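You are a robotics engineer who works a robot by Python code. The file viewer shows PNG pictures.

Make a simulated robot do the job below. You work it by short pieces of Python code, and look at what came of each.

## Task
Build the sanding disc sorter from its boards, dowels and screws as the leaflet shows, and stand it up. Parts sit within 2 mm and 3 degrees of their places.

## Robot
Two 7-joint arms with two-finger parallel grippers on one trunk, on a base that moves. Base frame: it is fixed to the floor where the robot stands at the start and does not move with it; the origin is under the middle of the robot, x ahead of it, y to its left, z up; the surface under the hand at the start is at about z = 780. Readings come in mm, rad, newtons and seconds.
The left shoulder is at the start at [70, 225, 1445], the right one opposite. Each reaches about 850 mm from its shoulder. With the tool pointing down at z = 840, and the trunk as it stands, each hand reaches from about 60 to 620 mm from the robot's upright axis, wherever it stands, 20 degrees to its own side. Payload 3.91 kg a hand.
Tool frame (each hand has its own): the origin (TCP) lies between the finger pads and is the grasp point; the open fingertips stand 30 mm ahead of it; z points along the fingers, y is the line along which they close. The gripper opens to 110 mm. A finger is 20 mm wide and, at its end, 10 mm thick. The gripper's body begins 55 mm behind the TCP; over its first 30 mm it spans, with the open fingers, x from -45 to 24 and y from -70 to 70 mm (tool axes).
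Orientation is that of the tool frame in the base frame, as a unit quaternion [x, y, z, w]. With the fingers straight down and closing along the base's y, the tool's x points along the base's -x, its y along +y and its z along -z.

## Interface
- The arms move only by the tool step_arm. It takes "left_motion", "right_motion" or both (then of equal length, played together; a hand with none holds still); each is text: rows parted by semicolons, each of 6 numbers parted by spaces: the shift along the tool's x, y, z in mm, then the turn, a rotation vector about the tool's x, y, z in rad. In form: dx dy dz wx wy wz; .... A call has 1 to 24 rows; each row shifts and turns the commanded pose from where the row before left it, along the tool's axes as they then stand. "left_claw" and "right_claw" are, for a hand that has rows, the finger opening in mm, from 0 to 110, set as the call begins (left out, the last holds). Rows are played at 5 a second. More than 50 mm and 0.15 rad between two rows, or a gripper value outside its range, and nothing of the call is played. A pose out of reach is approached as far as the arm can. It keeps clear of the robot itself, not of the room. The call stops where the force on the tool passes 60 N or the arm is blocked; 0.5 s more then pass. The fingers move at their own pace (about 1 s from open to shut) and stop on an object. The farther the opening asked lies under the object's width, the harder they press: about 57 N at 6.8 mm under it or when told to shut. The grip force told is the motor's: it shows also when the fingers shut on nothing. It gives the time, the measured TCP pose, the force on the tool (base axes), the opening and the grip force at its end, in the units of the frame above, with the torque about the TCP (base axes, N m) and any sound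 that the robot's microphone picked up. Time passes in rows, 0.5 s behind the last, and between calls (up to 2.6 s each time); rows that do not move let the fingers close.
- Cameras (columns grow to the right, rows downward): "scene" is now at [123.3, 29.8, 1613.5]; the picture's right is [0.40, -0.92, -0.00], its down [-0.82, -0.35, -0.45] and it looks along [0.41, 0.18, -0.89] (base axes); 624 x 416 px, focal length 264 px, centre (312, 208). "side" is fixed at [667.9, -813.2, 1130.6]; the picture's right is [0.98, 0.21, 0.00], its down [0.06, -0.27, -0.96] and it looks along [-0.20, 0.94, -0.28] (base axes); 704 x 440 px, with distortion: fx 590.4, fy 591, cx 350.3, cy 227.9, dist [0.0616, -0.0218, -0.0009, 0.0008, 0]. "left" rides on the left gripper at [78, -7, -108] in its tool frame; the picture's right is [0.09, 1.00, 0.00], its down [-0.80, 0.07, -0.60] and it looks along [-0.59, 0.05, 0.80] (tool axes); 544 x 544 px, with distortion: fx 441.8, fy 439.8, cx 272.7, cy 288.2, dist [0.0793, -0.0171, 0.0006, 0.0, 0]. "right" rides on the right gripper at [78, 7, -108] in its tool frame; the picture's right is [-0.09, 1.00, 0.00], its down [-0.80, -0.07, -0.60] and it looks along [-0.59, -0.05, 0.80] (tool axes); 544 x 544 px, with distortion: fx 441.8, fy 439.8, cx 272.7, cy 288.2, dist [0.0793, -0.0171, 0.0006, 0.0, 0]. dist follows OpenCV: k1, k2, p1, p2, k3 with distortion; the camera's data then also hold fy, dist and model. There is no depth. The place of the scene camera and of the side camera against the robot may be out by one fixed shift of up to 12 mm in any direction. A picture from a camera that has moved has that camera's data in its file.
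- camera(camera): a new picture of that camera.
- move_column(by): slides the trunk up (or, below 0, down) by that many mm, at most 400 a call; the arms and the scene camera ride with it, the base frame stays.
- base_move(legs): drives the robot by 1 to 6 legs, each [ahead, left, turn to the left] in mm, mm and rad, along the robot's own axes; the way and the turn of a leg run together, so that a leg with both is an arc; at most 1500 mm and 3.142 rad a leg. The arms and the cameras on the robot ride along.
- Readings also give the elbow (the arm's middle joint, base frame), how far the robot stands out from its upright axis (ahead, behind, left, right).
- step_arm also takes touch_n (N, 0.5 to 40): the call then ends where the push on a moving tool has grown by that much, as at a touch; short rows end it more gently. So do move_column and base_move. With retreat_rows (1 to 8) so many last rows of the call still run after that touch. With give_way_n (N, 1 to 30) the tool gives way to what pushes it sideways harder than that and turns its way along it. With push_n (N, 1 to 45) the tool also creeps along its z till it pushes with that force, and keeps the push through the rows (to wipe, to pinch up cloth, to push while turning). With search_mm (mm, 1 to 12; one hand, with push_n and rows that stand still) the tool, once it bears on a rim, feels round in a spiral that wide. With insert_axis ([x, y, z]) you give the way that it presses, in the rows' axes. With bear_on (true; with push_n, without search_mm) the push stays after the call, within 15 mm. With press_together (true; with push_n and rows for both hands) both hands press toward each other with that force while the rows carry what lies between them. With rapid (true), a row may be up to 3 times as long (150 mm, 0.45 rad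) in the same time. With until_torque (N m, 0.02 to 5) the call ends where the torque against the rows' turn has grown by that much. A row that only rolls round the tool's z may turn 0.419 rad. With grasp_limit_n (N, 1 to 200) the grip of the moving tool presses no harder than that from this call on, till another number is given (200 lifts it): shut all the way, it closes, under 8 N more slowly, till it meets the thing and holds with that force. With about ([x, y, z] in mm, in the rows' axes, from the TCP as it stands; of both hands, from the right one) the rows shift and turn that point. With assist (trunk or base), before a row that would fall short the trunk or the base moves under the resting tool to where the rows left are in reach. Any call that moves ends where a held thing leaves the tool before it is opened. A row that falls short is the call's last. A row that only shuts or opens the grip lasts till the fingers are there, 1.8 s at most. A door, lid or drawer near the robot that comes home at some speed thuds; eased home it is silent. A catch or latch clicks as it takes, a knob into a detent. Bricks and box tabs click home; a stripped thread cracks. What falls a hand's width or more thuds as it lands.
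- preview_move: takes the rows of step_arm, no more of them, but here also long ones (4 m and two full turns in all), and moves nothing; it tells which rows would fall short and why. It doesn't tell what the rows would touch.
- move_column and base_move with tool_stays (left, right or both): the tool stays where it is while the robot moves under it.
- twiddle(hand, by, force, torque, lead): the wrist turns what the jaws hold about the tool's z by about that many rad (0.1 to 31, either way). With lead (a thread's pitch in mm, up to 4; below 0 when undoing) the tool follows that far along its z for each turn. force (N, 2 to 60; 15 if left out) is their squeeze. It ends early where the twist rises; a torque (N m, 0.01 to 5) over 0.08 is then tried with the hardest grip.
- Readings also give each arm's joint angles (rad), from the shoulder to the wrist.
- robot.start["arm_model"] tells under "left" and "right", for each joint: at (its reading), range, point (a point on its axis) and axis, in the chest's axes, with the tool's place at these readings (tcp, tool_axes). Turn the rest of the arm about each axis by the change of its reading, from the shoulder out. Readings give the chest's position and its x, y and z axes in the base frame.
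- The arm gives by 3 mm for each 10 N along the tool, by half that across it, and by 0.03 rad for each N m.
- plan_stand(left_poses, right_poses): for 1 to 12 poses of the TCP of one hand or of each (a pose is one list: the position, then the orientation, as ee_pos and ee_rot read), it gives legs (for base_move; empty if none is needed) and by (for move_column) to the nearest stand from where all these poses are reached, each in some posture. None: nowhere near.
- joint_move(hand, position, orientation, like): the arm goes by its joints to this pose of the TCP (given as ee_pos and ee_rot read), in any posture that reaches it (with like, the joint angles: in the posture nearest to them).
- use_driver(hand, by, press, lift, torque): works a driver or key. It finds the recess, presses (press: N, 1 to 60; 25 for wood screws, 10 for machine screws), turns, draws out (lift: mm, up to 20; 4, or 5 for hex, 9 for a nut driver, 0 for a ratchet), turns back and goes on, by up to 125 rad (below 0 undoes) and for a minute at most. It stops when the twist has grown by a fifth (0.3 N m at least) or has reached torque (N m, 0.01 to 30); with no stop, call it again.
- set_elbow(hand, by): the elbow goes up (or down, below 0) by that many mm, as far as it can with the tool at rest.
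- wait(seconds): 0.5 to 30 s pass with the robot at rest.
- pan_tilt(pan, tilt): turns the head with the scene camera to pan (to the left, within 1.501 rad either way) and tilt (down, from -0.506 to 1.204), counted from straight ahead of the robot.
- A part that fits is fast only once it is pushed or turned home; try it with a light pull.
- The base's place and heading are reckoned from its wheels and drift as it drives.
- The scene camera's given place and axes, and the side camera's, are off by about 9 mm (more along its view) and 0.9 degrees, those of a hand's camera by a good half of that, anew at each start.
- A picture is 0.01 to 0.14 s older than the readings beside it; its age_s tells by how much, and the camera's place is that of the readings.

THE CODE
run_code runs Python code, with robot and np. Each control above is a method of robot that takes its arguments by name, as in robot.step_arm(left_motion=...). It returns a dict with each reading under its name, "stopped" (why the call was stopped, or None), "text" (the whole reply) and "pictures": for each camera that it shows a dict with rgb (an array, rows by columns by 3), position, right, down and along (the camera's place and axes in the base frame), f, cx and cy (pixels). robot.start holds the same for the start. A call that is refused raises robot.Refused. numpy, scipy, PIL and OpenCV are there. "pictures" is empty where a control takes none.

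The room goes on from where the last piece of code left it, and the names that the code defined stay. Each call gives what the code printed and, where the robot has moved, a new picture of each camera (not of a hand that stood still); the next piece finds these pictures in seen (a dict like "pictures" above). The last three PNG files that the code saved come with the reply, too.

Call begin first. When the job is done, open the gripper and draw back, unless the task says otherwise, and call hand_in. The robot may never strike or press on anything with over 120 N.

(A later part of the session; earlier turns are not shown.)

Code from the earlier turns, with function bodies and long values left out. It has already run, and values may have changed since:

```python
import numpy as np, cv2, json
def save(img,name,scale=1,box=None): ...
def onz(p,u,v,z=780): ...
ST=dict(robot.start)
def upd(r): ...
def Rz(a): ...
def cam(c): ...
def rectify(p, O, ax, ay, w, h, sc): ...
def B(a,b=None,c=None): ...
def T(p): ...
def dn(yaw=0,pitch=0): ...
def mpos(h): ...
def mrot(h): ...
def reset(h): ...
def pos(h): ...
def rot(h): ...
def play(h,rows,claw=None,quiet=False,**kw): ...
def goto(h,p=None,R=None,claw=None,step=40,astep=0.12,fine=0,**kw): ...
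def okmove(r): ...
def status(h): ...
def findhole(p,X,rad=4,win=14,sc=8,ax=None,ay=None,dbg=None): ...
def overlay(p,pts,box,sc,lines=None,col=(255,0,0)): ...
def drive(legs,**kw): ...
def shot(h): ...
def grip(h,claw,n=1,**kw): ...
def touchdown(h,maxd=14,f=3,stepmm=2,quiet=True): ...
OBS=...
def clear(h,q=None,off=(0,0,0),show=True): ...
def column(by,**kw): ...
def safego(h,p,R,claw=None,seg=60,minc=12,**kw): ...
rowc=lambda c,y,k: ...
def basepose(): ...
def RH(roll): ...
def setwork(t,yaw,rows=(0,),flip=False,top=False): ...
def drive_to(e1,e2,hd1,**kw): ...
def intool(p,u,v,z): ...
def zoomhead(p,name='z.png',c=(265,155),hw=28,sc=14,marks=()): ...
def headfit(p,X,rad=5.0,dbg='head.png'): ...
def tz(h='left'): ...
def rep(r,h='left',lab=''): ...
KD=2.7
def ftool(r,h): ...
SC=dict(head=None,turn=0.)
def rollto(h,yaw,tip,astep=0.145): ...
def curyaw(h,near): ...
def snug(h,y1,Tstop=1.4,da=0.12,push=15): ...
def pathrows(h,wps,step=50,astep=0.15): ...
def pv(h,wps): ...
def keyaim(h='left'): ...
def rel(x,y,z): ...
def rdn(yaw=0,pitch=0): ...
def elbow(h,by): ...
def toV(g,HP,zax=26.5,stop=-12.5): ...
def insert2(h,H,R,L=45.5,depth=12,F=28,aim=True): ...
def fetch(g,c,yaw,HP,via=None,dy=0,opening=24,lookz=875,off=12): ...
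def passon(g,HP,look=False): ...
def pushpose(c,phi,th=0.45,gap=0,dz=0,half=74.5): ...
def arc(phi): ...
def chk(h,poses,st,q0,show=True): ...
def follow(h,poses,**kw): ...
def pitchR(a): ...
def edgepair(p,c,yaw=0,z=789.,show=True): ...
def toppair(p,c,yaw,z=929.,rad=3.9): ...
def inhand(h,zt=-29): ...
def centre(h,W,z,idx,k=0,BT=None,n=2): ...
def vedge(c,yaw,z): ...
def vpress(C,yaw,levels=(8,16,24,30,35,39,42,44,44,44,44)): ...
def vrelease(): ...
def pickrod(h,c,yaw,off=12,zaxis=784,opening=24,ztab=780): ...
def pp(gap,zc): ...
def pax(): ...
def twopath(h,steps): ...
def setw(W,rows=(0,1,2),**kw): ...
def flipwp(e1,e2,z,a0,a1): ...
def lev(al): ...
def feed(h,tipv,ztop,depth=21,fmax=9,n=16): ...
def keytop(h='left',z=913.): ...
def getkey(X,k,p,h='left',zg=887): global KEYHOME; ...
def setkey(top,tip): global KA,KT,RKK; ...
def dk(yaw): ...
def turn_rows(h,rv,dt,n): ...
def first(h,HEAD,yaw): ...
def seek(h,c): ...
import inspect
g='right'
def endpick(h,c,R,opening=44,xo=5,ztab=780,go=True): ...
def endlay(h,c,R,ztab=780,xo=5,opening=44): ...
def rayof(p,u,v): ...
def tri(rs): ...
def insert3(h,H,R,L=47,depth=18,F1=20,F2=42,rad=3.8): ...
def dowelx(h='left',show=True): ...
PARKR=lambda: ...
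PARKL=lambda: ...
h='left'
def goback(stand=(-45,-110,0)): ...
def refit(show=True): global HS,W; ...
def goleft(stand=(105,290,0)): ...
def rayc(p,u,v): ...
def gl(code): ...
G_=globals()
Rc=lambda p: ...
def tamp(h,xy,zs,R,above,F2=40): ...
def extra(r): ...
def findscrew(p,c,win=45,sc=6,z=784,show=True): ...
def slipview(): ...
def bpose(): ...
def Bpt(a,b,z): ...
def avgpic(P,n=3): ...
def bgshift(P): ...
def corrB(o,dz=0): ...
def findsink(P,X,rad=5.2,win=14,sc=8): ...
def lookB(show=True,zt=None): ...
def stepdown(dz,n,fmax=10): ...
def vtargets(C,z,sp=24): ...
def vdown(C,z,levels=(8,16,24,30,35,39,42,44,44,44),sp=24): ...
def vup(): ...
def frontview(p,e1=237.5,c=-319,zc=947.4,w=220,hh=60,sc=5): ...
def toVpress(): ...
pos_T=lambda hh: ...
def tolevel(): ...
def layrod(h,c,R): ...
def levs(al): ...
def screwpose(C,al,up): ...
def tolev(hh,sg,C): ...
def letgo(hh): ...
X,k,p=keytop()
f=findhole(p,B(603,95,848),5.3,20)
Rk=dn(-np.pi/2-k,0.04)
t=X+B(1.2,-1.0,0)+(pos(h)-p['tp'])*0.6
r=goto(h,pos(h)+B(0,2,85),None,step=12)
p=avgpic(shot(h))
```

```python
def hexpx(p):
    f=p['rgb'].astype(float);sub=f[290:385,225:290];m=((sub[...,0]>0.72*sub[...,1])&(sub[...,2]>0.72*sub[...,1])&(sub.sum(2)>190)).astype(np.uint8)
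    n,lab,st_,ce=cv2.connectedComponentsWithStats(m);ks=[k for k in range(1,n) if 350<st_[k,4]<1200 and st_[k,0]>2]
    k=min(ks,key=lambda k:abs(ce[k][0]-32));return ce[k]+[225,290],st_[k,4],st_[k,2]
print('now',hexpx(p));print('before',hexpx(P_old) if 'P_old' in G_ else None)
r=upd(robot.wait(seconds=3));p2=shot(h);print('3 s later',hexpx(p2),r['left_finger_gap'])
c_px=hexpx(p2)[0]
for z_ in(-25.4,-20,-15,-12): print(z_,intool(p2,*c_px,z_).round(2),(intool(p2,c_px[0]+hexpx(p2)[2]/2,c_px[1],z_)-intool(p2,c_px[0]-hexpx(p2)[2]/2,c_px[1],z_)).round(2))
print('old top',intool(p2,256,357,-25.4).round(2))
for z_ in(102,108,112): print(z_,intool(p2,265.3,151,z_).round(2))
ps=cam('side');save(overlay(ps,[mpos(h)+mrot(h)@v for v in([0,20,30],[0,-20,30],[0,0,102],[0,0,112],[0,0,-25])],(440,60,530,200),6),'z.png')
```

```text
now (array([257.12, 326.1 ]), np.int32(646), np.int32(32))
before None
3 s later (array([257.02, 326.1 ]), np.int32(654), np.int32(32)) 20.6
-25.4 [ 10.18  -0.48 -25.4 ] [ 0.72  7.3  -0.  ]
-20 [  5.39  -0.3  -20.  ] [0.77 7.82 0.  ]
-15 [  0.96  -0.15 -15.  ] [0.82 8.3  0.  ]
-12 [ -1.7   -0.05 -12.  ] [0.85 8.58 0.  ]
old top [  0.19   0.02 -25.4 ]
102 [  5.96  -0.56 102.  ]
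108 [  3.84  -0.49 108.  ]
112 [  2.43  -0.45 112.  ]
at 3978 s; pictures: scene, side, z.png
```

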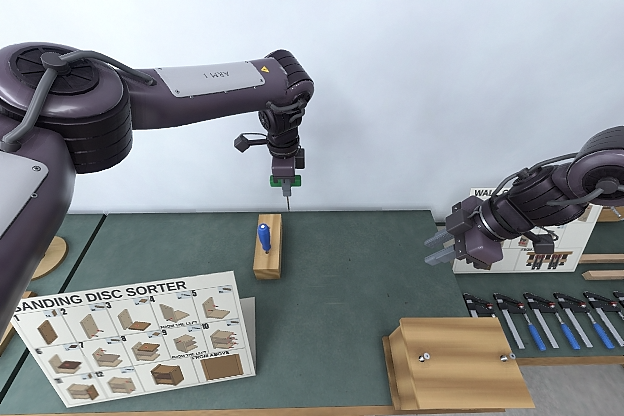

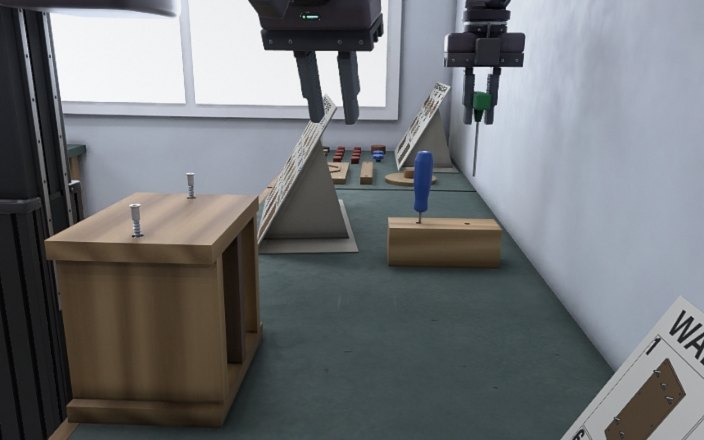

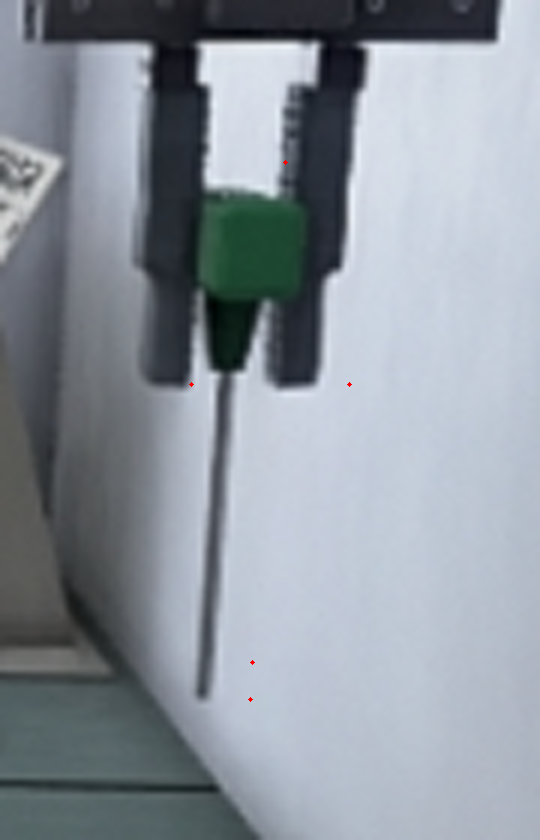

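```python
KT=np.array([0.3,-0.45,111.5])
assert safego(h,B(696,86,1060),dn(-np.pi/2))
r=goto(h,B(696,86,1005),dn(-np.pi/2),fine=1)
p=avgpic(shot(h));f=findhole(p,B(696,86,848),5.3,20);print(T(f[0]),f[1:],T(p['tp']+p['tR']@KT))
KHOLE=f[0]+(pos(h)-p['tp'])*0.7
t=KHOLE-dn(-np.pi/2)@KT
r=goto(h,np.r_[t[:2],966],dn(-np.pi/2),step=15,fine=1)
r=goto(h,np.r_[t[:2],902],dn(-np.pi/2),step=8,touch_n=4);print(extra(r));status(h)
r=touchdown(h,9,2.5,1.0);print(T(mpos(h)),tz(h),T(r['left_contact_force']))
```

```text
[695.22  88.02 848.  ] (np.float64(5.264049407265139), np.float64(0.07443817329717438)) [697.03  86.52 893.41]
[]
left T [694.87  87.51 901.9 ] q [1.41, 0.07, -2.19, 0.719, -1.004, 0.333, 0.81] elb [ 456.  200. 1302.] F [ 0.1  0.6 -1.1] M [ 0.02 -0.01  0.01] gap 20.6 57.0
[694.42  86.41 898.3 ] 786.8002947694902 [ 0.35  0.85 -0.2 ]
at 3987 s; pictures: scene, left, side
```

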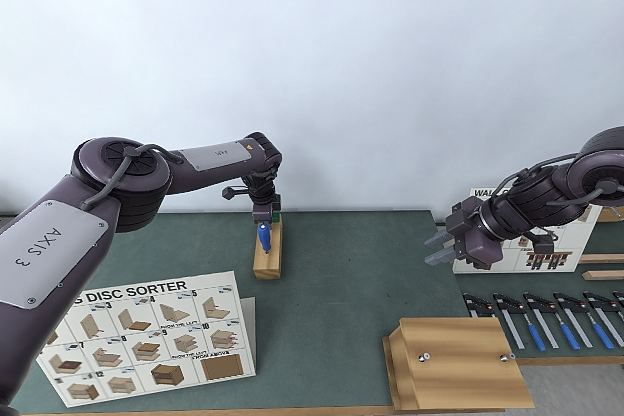

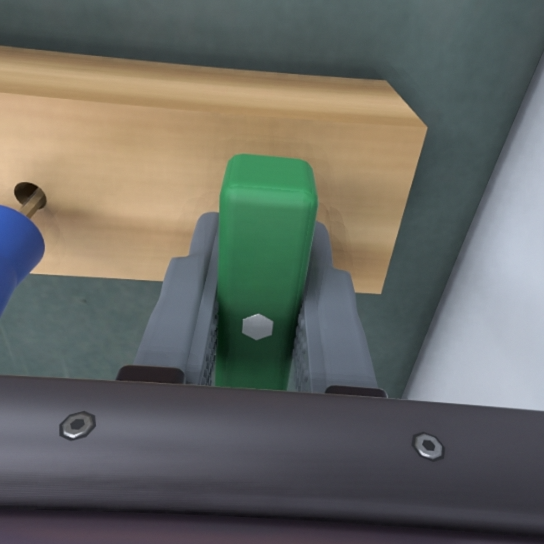

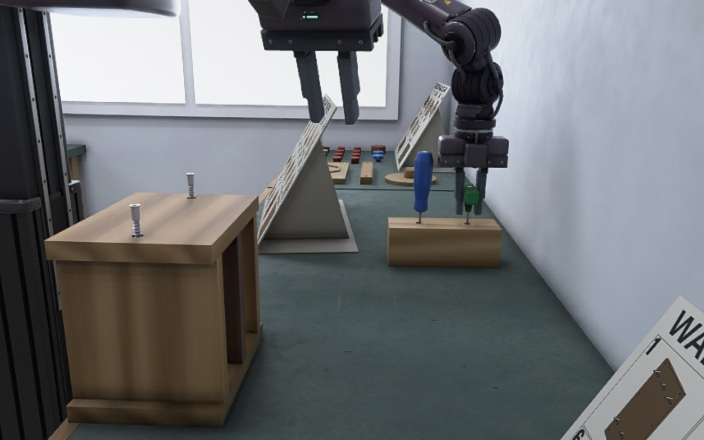

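```python
tipw=mpos(h)+mrot(h)@KT
R1=dn(-np.pi/2,0.02);r=goto(h,tipw+[0,0,0.3]-R1@KT,R1)
r=play(h,[[0]*6]*4,claw=26);reset(h)
R2=dn(-np.pi/2,0.005)
r=goto(h,np.r_[pos(h)[:2]+B(0,1.5,0)[:2],886.8],R2,step=4,fine=1)
p=shot(h);c_px=hexpx(p)[0];print(c_px,intool(p,*c_px,-26).round(2))
r=play(h,[[0]*6]*3,claw=20);print(r['left_finger_gap'],T(r['left_contact_force']))
r=grip(h,0,3);print(r['left_finger_gap'],T(r['left_contact_force']),hexpx(shot(h))[0])
for i in range(4):
    r=play(h,[np.r_[rot(h).T@[0,0,2.5],0,0,0]]);print(r['left_finger_gap'],T(r['left_contact_force']).round(1),T(r['left_moment']).round(2),hexpx(shot(h))[0].round(1))
```

```text
[252.73 360.34] [ -0.42  -0.71 -26.  ]
21.8 [0.99 1.05 1.4 ]
21.2 [ 0.21  0.07 -0.8 ] [254.93 362.16]
21.2 [-0.6 -0.2 -1.3] [-0.02  0.    0.02] [255.  362.2]
21.2 [-0.  -0.9  0.1] [-0.01  0.03 -0.03] [254.9 362.2]
21.2 [ 0.4 -0.5 -1.3] [-0.01  0.   -0.02] [255.  362.2]
21.2 [ 0.1 -0.  -0.6] [0.04 0.   0.03] [254.9 362.2]
at 3996 s; pictures: scene, left, side
```

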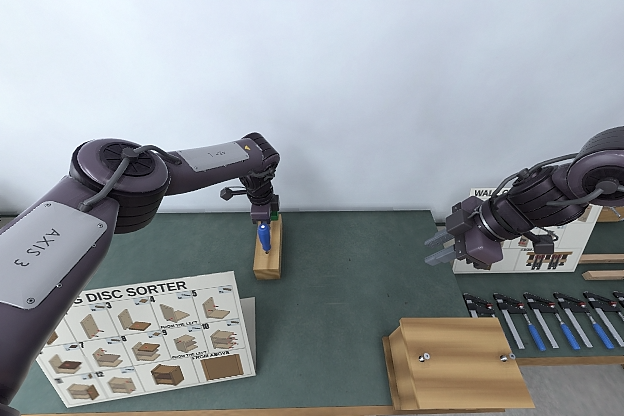

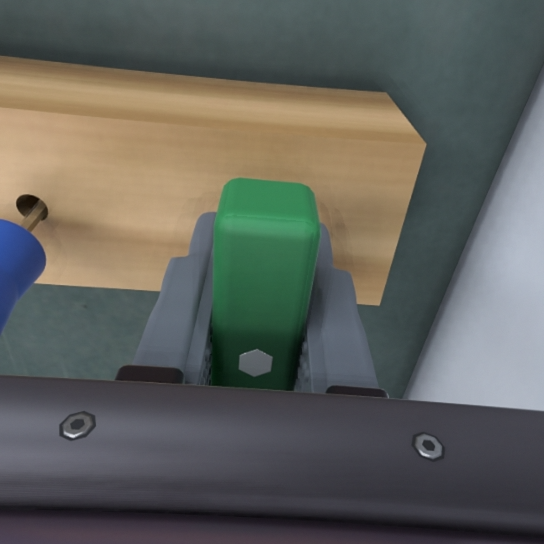

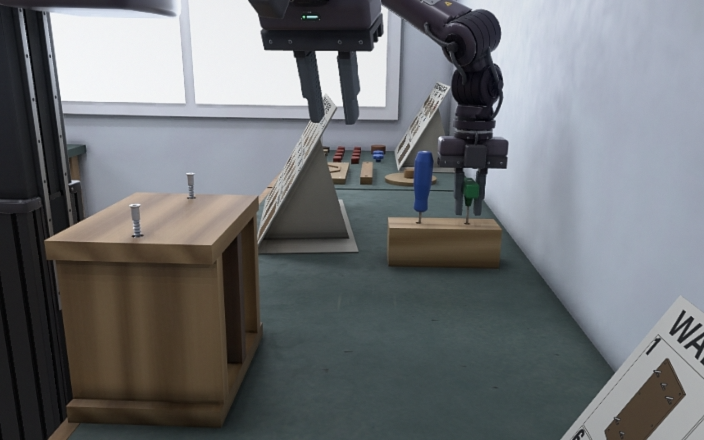

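```python
r=goto(h,pos(h)+B(0,0,60),None,step=5);r=goto(h,pos(h)+B(0,0,50),None,step=12)
assert safego(h,B(690,20,1060),dn(-np.pi/2))
p=avgpic(shot(h),4);print(hexpx(p),ST['left_finger_gap']);zoomhead(p,c=(265,170))
ps=cam('side');save(overlay(ps,[mpos(h)+mrot(h)@v for v in([0,20,30],[0,-20,30],[0,0,101],[0,0,-26])],(440,60,530,200),6),'z2.png')
```

```text
(array([254.96, 362.11]), np.int32(703), np.int32(34)) 21.2
at 4002 s; pictures: scene, left, side, z.png, z2.png
```

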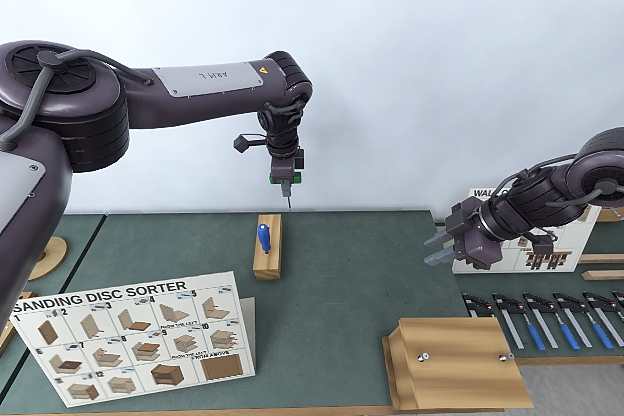

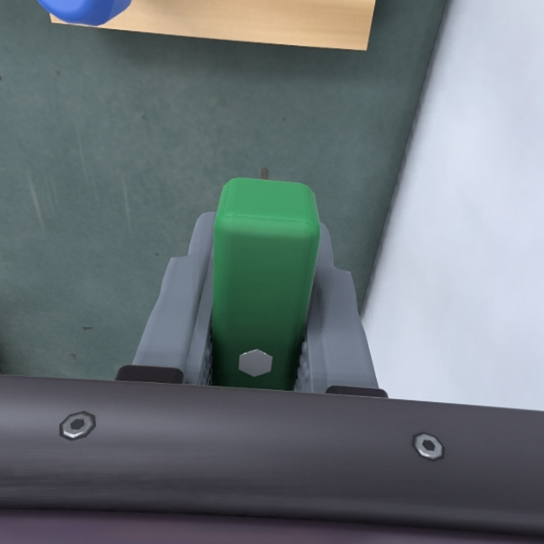

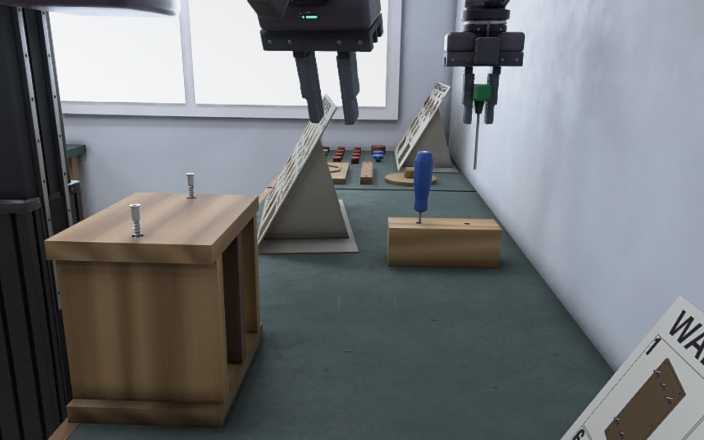

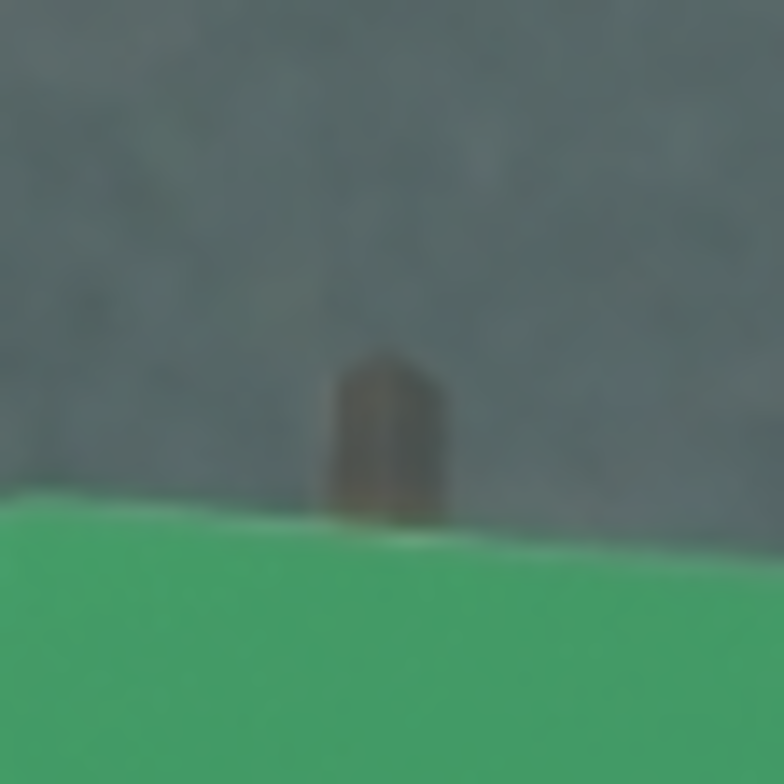

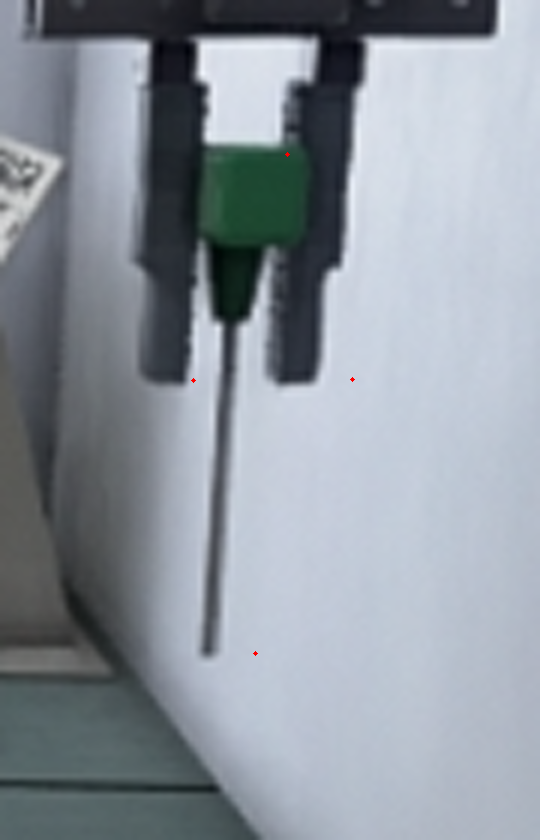

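```python
tip_=intool(p,264.07,166.3,101.0)-[2.3,0,0];top_=intool(p,255.0,362.1,-26.4);print(tip_,top_)
setkey(top_,tip_);print(KA,KT)
r=column(80)
assert safego(h,rel(480,40,1210),dk(-1.57));status(h)
assert safego(g,rel(330,-330,1170),rdn(1.1,0.6))
r=drive_to(-40,30,0);clear(h);clear(g)
r=drive([[0,0,-0.815]]);clear(h);clear(g)
status(h);status(g)
```

```text
[ -3.26  -0.54 101.  ] [ -0.55  -0.13 -26.4 ]
[-0.02 -0.    1.  ] [ -3.26  -0.54 101.  ]
left T [ 570.35    6.01 1210.52] q [1.983, 0.257, -1.988, 1.644, -1.251, 0.363, 1.37] elb [ 433.  254. 1555.] F [-0.5 -0.8 -1. ] M [-0.01 -0.01  0.01] gap 21.2 53.6
base [-40.13  29.29] hd 0.003 []
left clear [(143, 'finger', 'leaf'), (149, 'finger', 'leaf'), (214, 'body', 'leaf')]
right clear [(177, 'finger', 'work'), (177, 'finger', 'work'), (232, 'cam', 'work')]
base [-38.03  27.32] hd -0.813 []
left clear [(214, 'finger', 'work'), (215, 'finger', 'work'), (286, 'body', 'work')]
right clear [(325, 'finger', 'work'), (333, 'finger', 'work'), (387, 'body', 'work')]
left T [ 318.7  -293.03 1209.9 ] q [1.993, 0.255, -1.995, 1.642, -1.248, 0.377, 1.379] elb [ 399.  -25. 1555.] F [-0.5  0.5 -0.9] M [ 0.04 -0.01  0.02] gap 21.2 53.7
right T [ -54.35 -436.6  1170.8 ] q [1.669, 1.97, -1.812, 2.269, -1.049, 0.3, 0.812] elb [-434. -301. 1424.] F [ 0.1  0.3 -0.6] M [ 0.03 -0.01 -0.01] gap 28.6 0.0
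at 4014 s; pictures: scene, right, left, side
```

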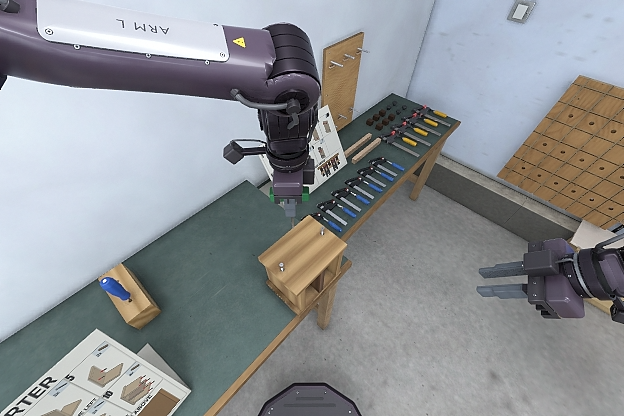

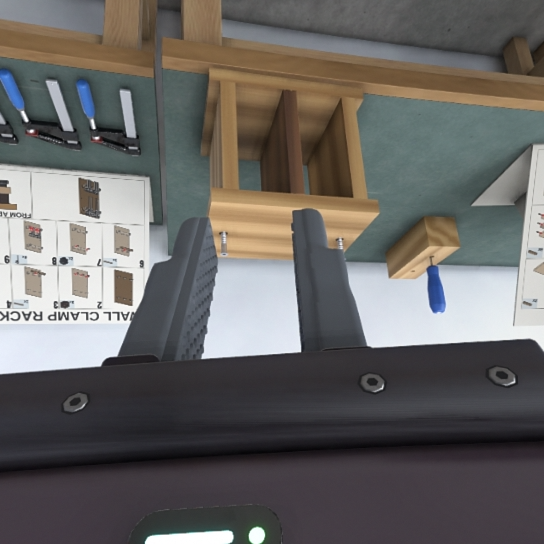

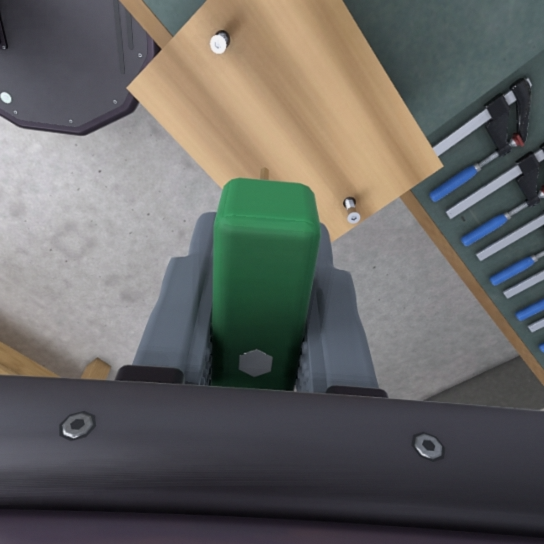

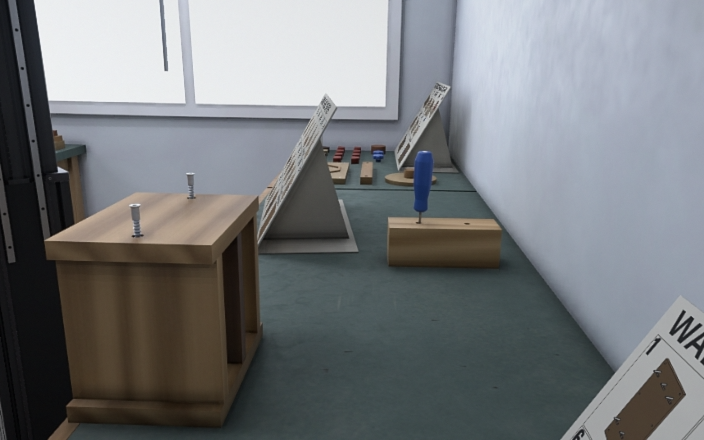

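```python
p=avgpic(shot(h));ZH=994.4
HL,HR=onz(p,219,44,ZH),onz(p,353,216,ZH);print(T(HL),T(HR),np.linalg.norm(HL-HR))
dv_=T(HL-HR);W=(T((HL+HR)/2)[:2],float(np.arctan2(-dv_[0],dv_[1])));print(W)
setwork(np.r_[rowc(W[0],W[1],1),780],W[1],rows=(0,1,2),top=True)
assert safego(g,B(100,-400,1110),dn(0.2,0.9),claw=40)
assert safego(g,B(160,-325,1010),RH(0))
r=elbow(g,-250)
RG_=Rz(W[1])@RH(np.pi)
def Wpt(a,b,z):
    q=W[0]+Rz(W[1])[:2,:2]@[a,b];return B(q[0],q[1],z)
assert safego(g,B(165,-325,950),RH(np.pi/2))
assert safego(g,Wpt(-74.5-55,0,873),RG_)
r=goto(g,Wpt(-74.5-50,0,873),RG_,fine=1);status(g)
p=avgpic(shot(g))
save(overlay(p,[Wpt(-74.5,b,z) for b in(-9,9,-68.1,68.1) for z in(930,900,870,840,810)]+[Wpt(-74.5,b,947.4) for b in(-40,40)],(0,0,544,400),1.8),'z.png')
c_,hd_=basepose()
for HH_ in (HL,HR):
    o=chk(h,[(np.r_[HH_[:2],z_]-dk(y_)@KT,dk(y_)) for z_,y_ in((1000,-3),(1000,-0.9),(960,-0.9),(960,-3),(960,-5.1),(1000,-5.1))],(c_[0],c_[1],hd_,0),ST['left_joint angles'])
```

```text
[ 318.66 -246.18  994.4 ] [ 316.65 -398.93  994.4 ] 152.75846373250923
(array([ 317.65, -322.56]), -0.01321564330324259)
['right hand out of reach, approached as far as the arm can: row 1']
right T [ 160.73 -324.2  1010.  ] q [-0.429, 0.457, -0.272, 1.677, -0.4, 0.515, 0.089] elb [-316. -194. 1185.] F [ 0.3 -0.4  1.2] M [-0.02 -0.03  0.  ] gap 40.4 0.0
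right T [ 193.18 -320.91  872.95] q [0.099, 0.393, -1.129, 0.904, 0.515, 0.827, -2.482] elb [-205. -268. 1159.] F [-0.7  0.  -0.2] M [0.03 0.01 0.  ] gap 40.4 0.1
   [ 320. -246. 1101.] [ 1.88  0.3  -2.21  1.78 -0.99  0.17  0.82] 0 0.0 (103, 'finger', 'work')
   [ 318. -245. 1101.] [ 1.68  0.4  -1.95  1.72 -1.23  0.07  2.79] 0 0.0 (103, 'finger', 'work')
   [ 318. -245. 1061.] [ 1.6   0.37 -2.    1.66 -1.17  0.01  2.77] 0 0.0 (63, 'finger', 'work')
   [ 320. -246. 1061.] [ 1.89  0.18 -2.39  1.74 -0.79  0.18  0.89] 0 0.0 (63, 'finger', 'work')
   [ 318. -247. 1061.] [ 2.    0.07 -2.57  1.77 -0.55  0.26 -1.1 ] 0 0.0 (63, 'finger', 'work')
   [ 318. -247. 1101.] [ 2.11  0.1  -2.53  1.83 -0.58  0.32 -1.09] 0 0.0 (103, 'finger', 'work')
   [ 318. -399. 1101.] [ 1.79 -0.2  -2.34  1.05 -0.93  0.55  0.73] 0 0.0 (103, 'finger', 'work')
   [ 316. -398. 1101.] [ 1.59 -0.13 -1.96  0.85 -1.3   0.28  2.5 ] 0 0.0 (103, 'finger', 'work')
   [ 316. -398. 1061.] [ 1.51 -0.17 -2.    0.77 -1.24  0.27  2.48] 0 0.0 (63, 'finger', 'work')
   [ 318. -399. 1061.] [ 1.78 -0.28 -2.57  1.04 -0.67  0.62  0.92] 0 0.0 (63, 'finger', 'work')
   [ 316. -400. 1061.] [ 1.78 -0.26 -2.57  1.06 -0.62  0.63 -1.16] 0 0.0 (63, 'finger', 'work')
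   [ 316. -400. 1101.] [ 1.88 -0.24 -2.52  1.14 -0.65  0.66 -1.16] 0 0.0 (103, 'finger', 'work')
at 4036 s; pictures: scene, right, side, z.png
```

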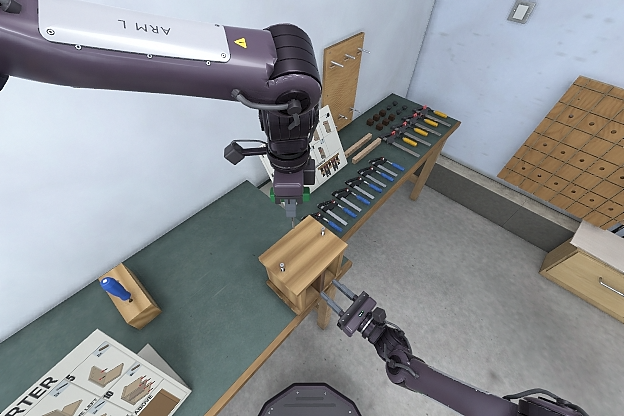

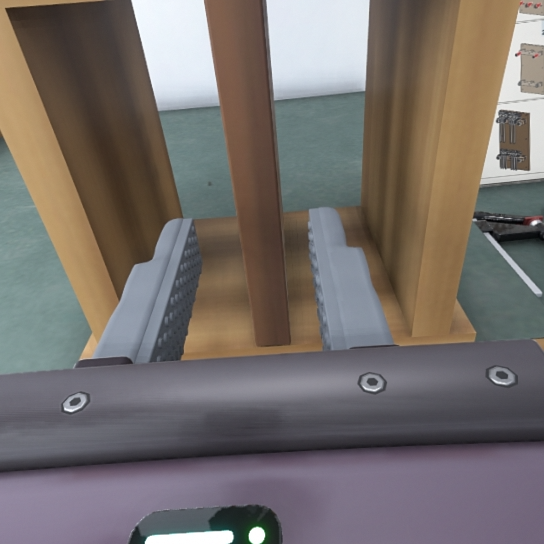

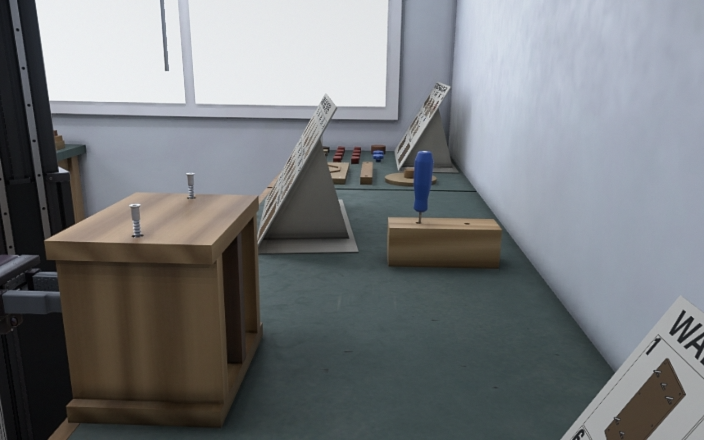

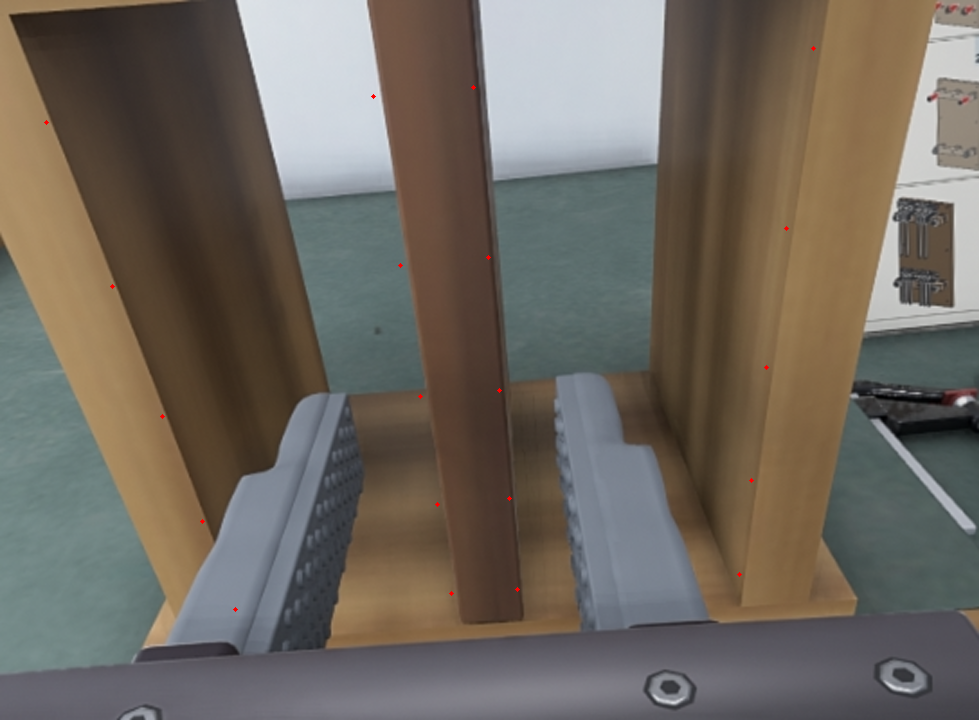

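```python
for st in [(-38,-35,-0.815,0),(-60,-20,-0.815,0)]:
    print(st)
    for HH_ in (HL,HR):
        o=chk(h,[(np.r_[HH_[:2],z_]-dk(y_)@KT,dk(y_)) for z_,y_ in((1000,-3),(1000,-0.9),(960,-0.9),(960,-5.1))],st,ST['left_joint angles'])
    o=chk(g,[(Wpt(-74.5+47,-1.5,873),RG_)],st,ST['right_joint angles'])
```

```text
(-38, -35, -0.815, 0)
   [ 320. -246. 1101.] [ 1.91  0.47 -2.24  2.   -1.    0.06  0.84] 0 0.0 (103, 'finger', 'work')
   [ 318. -245. 1101.] [ 1.73  0.57 -2.02  1.96 -1.19  0.01  2.85] 0 0.0 (103, 'finger', 'work')
   [ 318. -245. 1061.] [ 1.65  0.54 -2.07  1.9  -1.13 -0.06  2.81] 0 0.0 (63, 'finger', 'work')
   [ 318. -247. 1061.] [-0.08 -0.08 -0.22  2.   -0.22 -1.93  2.41] 0 0.0 (63, 'finger', 'work')
   [ 318. -399. 1101.] [ 1.83  0.03 -2.23  1.39 -0.98  0.35  0.77] 0 0.0 (103, 'finger', 'work')
   [ 316. -398. 1101.] [ 1.62  0.13 -1.91  1.29 -1.28  0.15  2.66] 0 0.0 (103, 'finger', 'work')
   [ 316. -398. 1061.] [ 1.55  0.1  -1.95  1.23 -1.22  0.12  2.64] 0 0.0 (63, 'finger', 'work')
   [ 316. -400. 1061.] [ 0.36 -0.25 -0.26  1.42 -0.44 -1.85  2.75] 0 0.0 (63, 'finger', 'work')
   [ 290. -324.  873.] [ 0.19  0.11 -1.15  0.7   0.47  0.76 -2.57] 0 0.0 (-7, 'body', 'work')
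(-60, -20, -0.815, 0)
   [ 320. -246. 1101.] [ 1.91  0.46 -2.25  1.92 -0.99  0.1   0.77] 0 0.0 (103, 'finger', 'work')
   [ 318. -245. 1101.] [ 1.73  0.56 -2.02  1.87 -1.2   0.04  2.77] 0 0.0 (103, 'finger', 'work')
   [ 318. -245. 1061.] [ 1.65  0.53 -2.06  1.81 -1.13 -0.02  2.74] 0 0.0 (63, 'finger', 'work')
   [ 318. -247. 1061.] [ 0.   -0.1  -0.17  1.91 -0.23 -1.93  2.39] 0 0.0 (63, 'finger', 'work')
   [ 318. -399. 1101.] [ 1.82  0.   -2.28  1.28 -0.96  0.41  0.71] 0 0.0 (103, 'finger', 'work')
   [ 316. -398. 1101.] [ 1.61  0.09 -1.92  1.16 -1.28  0.19  2.57] 0 0.0 (103, 'finger', 'work')
   [ 316. -398. 1061.] [ 1.54  0.06 -1.96  1.09 -1.22  0.17  2.55] 0 0.0 (63, 'finger', 'work')
   [ 316. -400. 1061.] [ 0.44 -0.25 -0.21  1.31 -0.47 -1.82  2.75] 0 0.0 (63, 'finger', 'work')
   [ 290. -324.  873.] [ 0.25  0.04 -1.12  0.58  0.43  0.8  -2.57] 0 0.0 (-7, 'body', 'work')
at 4036 s; pictures: none, as the robot has not moved
```

```python
r=goto(g,pos(g)+B(-10,25,0),None)
r=drive_to(-45,-20,-0.815)
r=goto(g,Wpt(-74.5-50,-1.5,873),RG_,fine=1);status(g)
p=avgpic(shot(g))
def shelfmid(p,z=880):
    im=rectify(p,Wpt(-74.5,0,z),B(0,-1,0),np.array([0,0,-1.]),50,20,8).astype(float)
    red=(im[...,0]-im[...,1]).mean(0);m=np.nonzero(red>0.5*red.max())[0];return 25-(m.min()+m.max()+1)/2/8,(m.max()-m.min()+1)/8
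print(shelfmid(p,885),shelfmid(p,915))
save(overlay(p,[Wpt(-74.5,b,z) for b in(-9,9,-68.1,68.1) for z in(930,900,870,840,810)]+[Wpt(-74.5,b,947.4) for b in(-40,40)],(0,0,544,400),1.8),'z.png')
```

```text
base [-48.82 -18.03] hd -0.812 []
right T [ 193.22 -321.98  873.23] q [0.054, 0.363, -1.173, 0.958, 0.553, 0.775, -2.534] elb [-211. -299. 1154.] F [ 0.6  0.6 -0.5] M [-0.01  0.01 -0.01] gap 40.4 0.0
(np.float64(-1.625), np.float64(17.25)) (np.float64(-1.5), np.float64(17.0))
at 4040 s; pictures: scene, right, left, side, z.png
```

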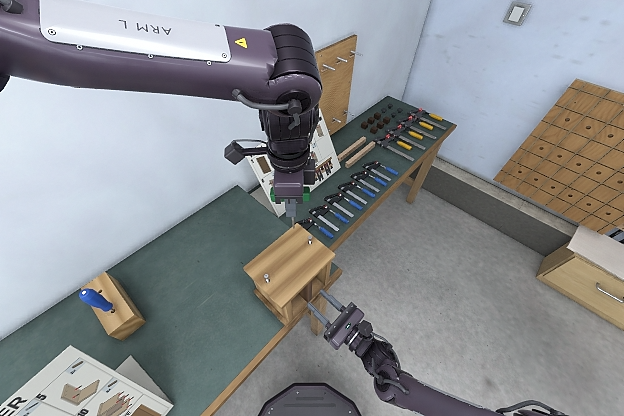

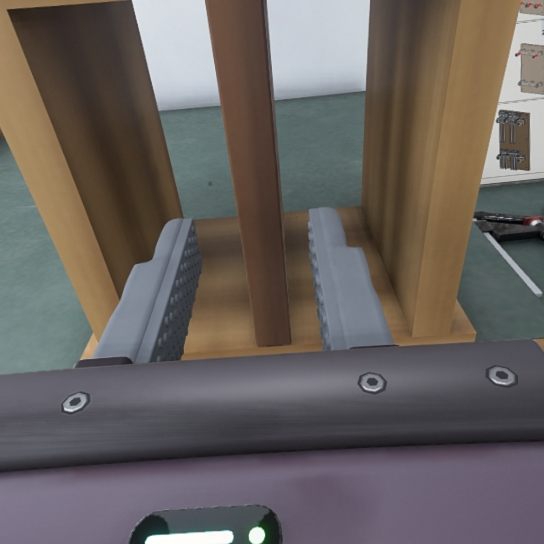

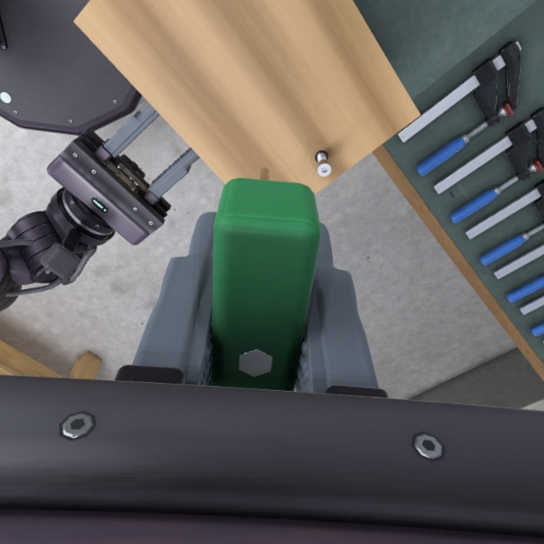

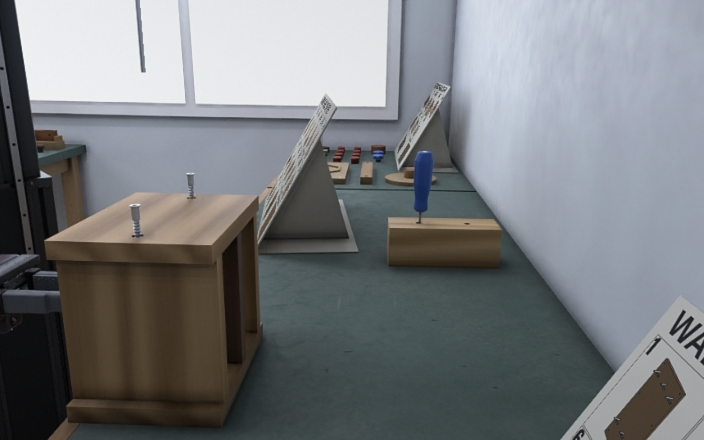

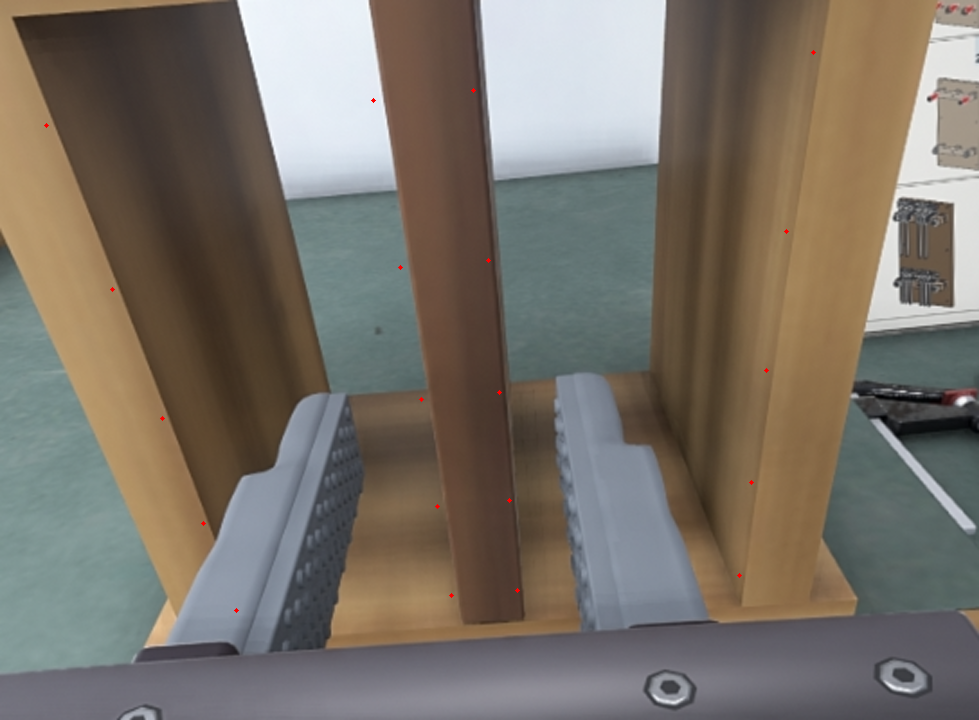

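```python
r=goto(g,Wpt(-74.5+10,-1.5,873),RG_,claw=32,step=12,touch_n=4);assert okmove(r)
r=goto(g,Wpt(-74.5+10,-1.5,873),RG_)
r=goto(g,Wpt(-74.5+47,-1.5,873),RG_,step=8,touch_n=4);assert okmove(r)
r=goto(g,Wpt(-74.5+47,-1.5,873),RG_)
r=play(g,[[0]*6]*3,claw=21);r=play(g,[[0]*6]*4,claw=16.3);reset(g);status(g)
assert safego(h,HL+[0,0,45]-dk(-2.4)@KT,dk(-2.4))
SC['yaw']=-2.4
p=shot(h);c,rr,res,sc_=headfit(p,HL);print(T(c),rr,res,sc_)
HEAD=first(h,c,-1.0);print(T(HEAD));status(h)
```

```text
right T [ 289.97 -323.72  874.1 ] q [0.218, 0.113, -1.154, 0.67, 0.471, 0.775, -2.545] elb [-123. -288. 1152.] F [-0.1  2.2  0.6] M [-0.01 -0.16  0.18] gap 18.0 8.9
[ 318.61 -246.2   994.4 ] 5.120465580432359 0.038042328045584384 42.783142
head [ 319.08 -246.3   994.4 ] r 4.99 res 0.05 sc 50 head-tip (tool) [ 0.   -0.26  6.54]
head [ 318.9  -245.51  994.4 ] r 4.98 res 0.05 sc 49 head-tip (tool) [0.39 0.26 4.22]
head [ 318.78 -245.73  994.4 ] r 4.98 res 0.06 sc 52 head-tip (tool) [-0.01 -0.18  3.68]
touch at 993.8, pic depth 0.52 dy 0.28
[ 319.07 -246.14  993.76]
left T [ 318.02 -244.15 1094.8 ] q [1.682, 0.536, -1.979, 1.894, -1.216, -0.007, 2.716] elb [ 446.  -13. 1461.] F [ 0.2 -0.1  0.4] M [0.02 0.03 0.01] gap 21.2 52.9
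at 4059 s; pictures: scene, right, left, side, z.png
```

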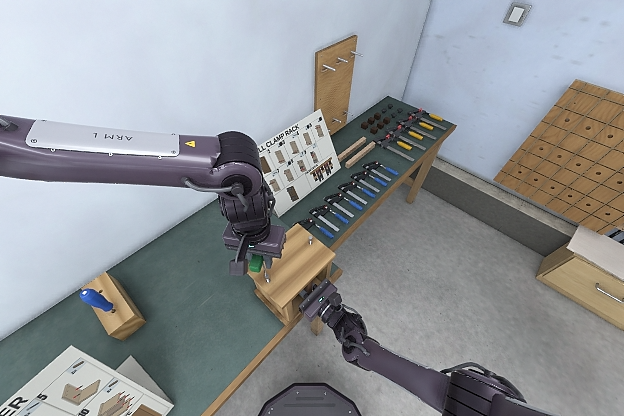

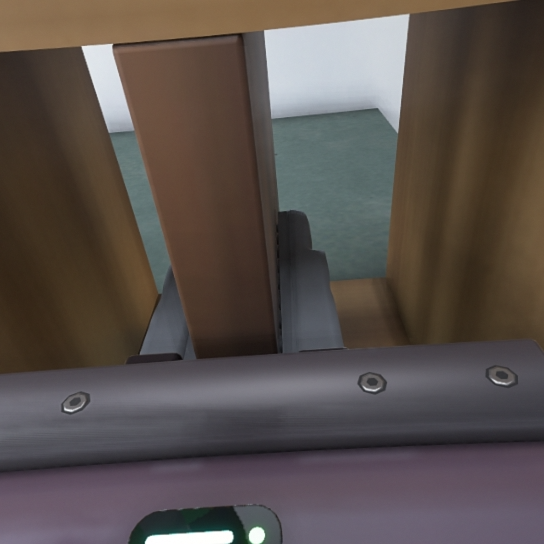

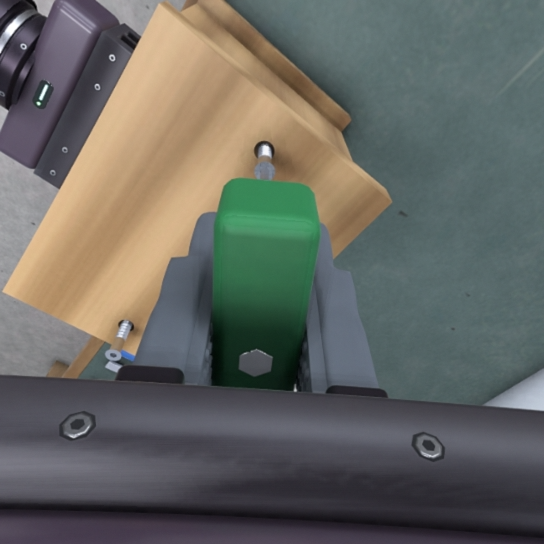

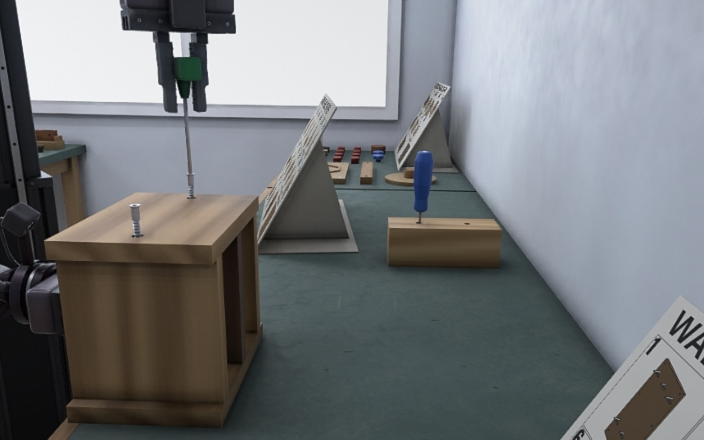

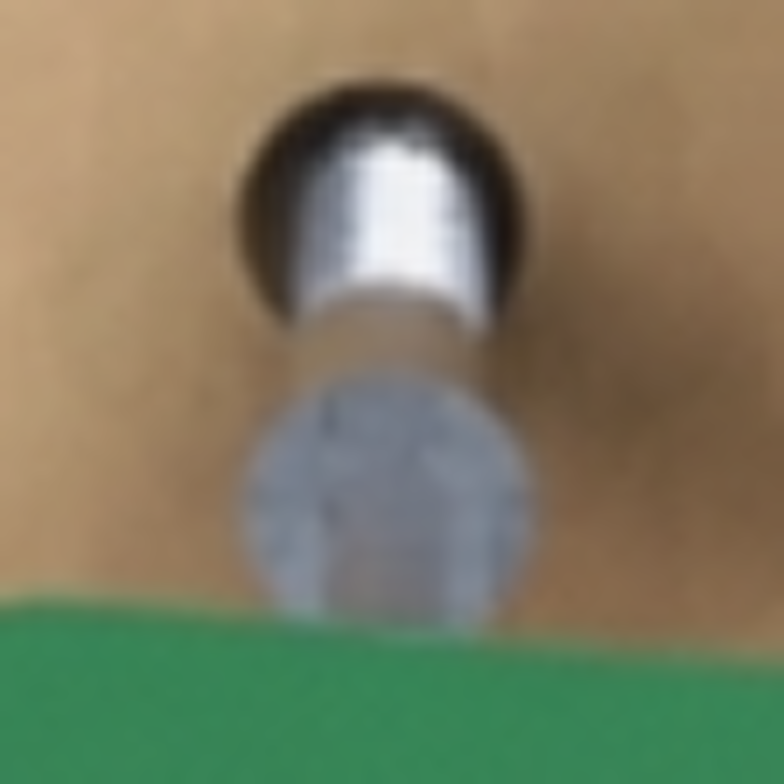

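```python
ok=seek(h,HEAD);print(ok);status(h)
```

```text
depth 2.85 dy 0.29 t 4060.9 tip [ 318.5 -245.5  990.3] F [ 0.8  0.4 -7.7] M [ 0.04  0.02 -0.01] j7 2.50 []
True
left T [ 318.36 -243.9  1091.3 ] q [1.689, 0.527, -1.998, 1.888, -1.201, -0.005, 2.499] elb [ 446.  -15. 1465.] F [0.1 0.8 7.7] M [0.01 0.05 0.01] gap 21.2 53.2
at 4061 s; pictures: scene, right, left, side
```

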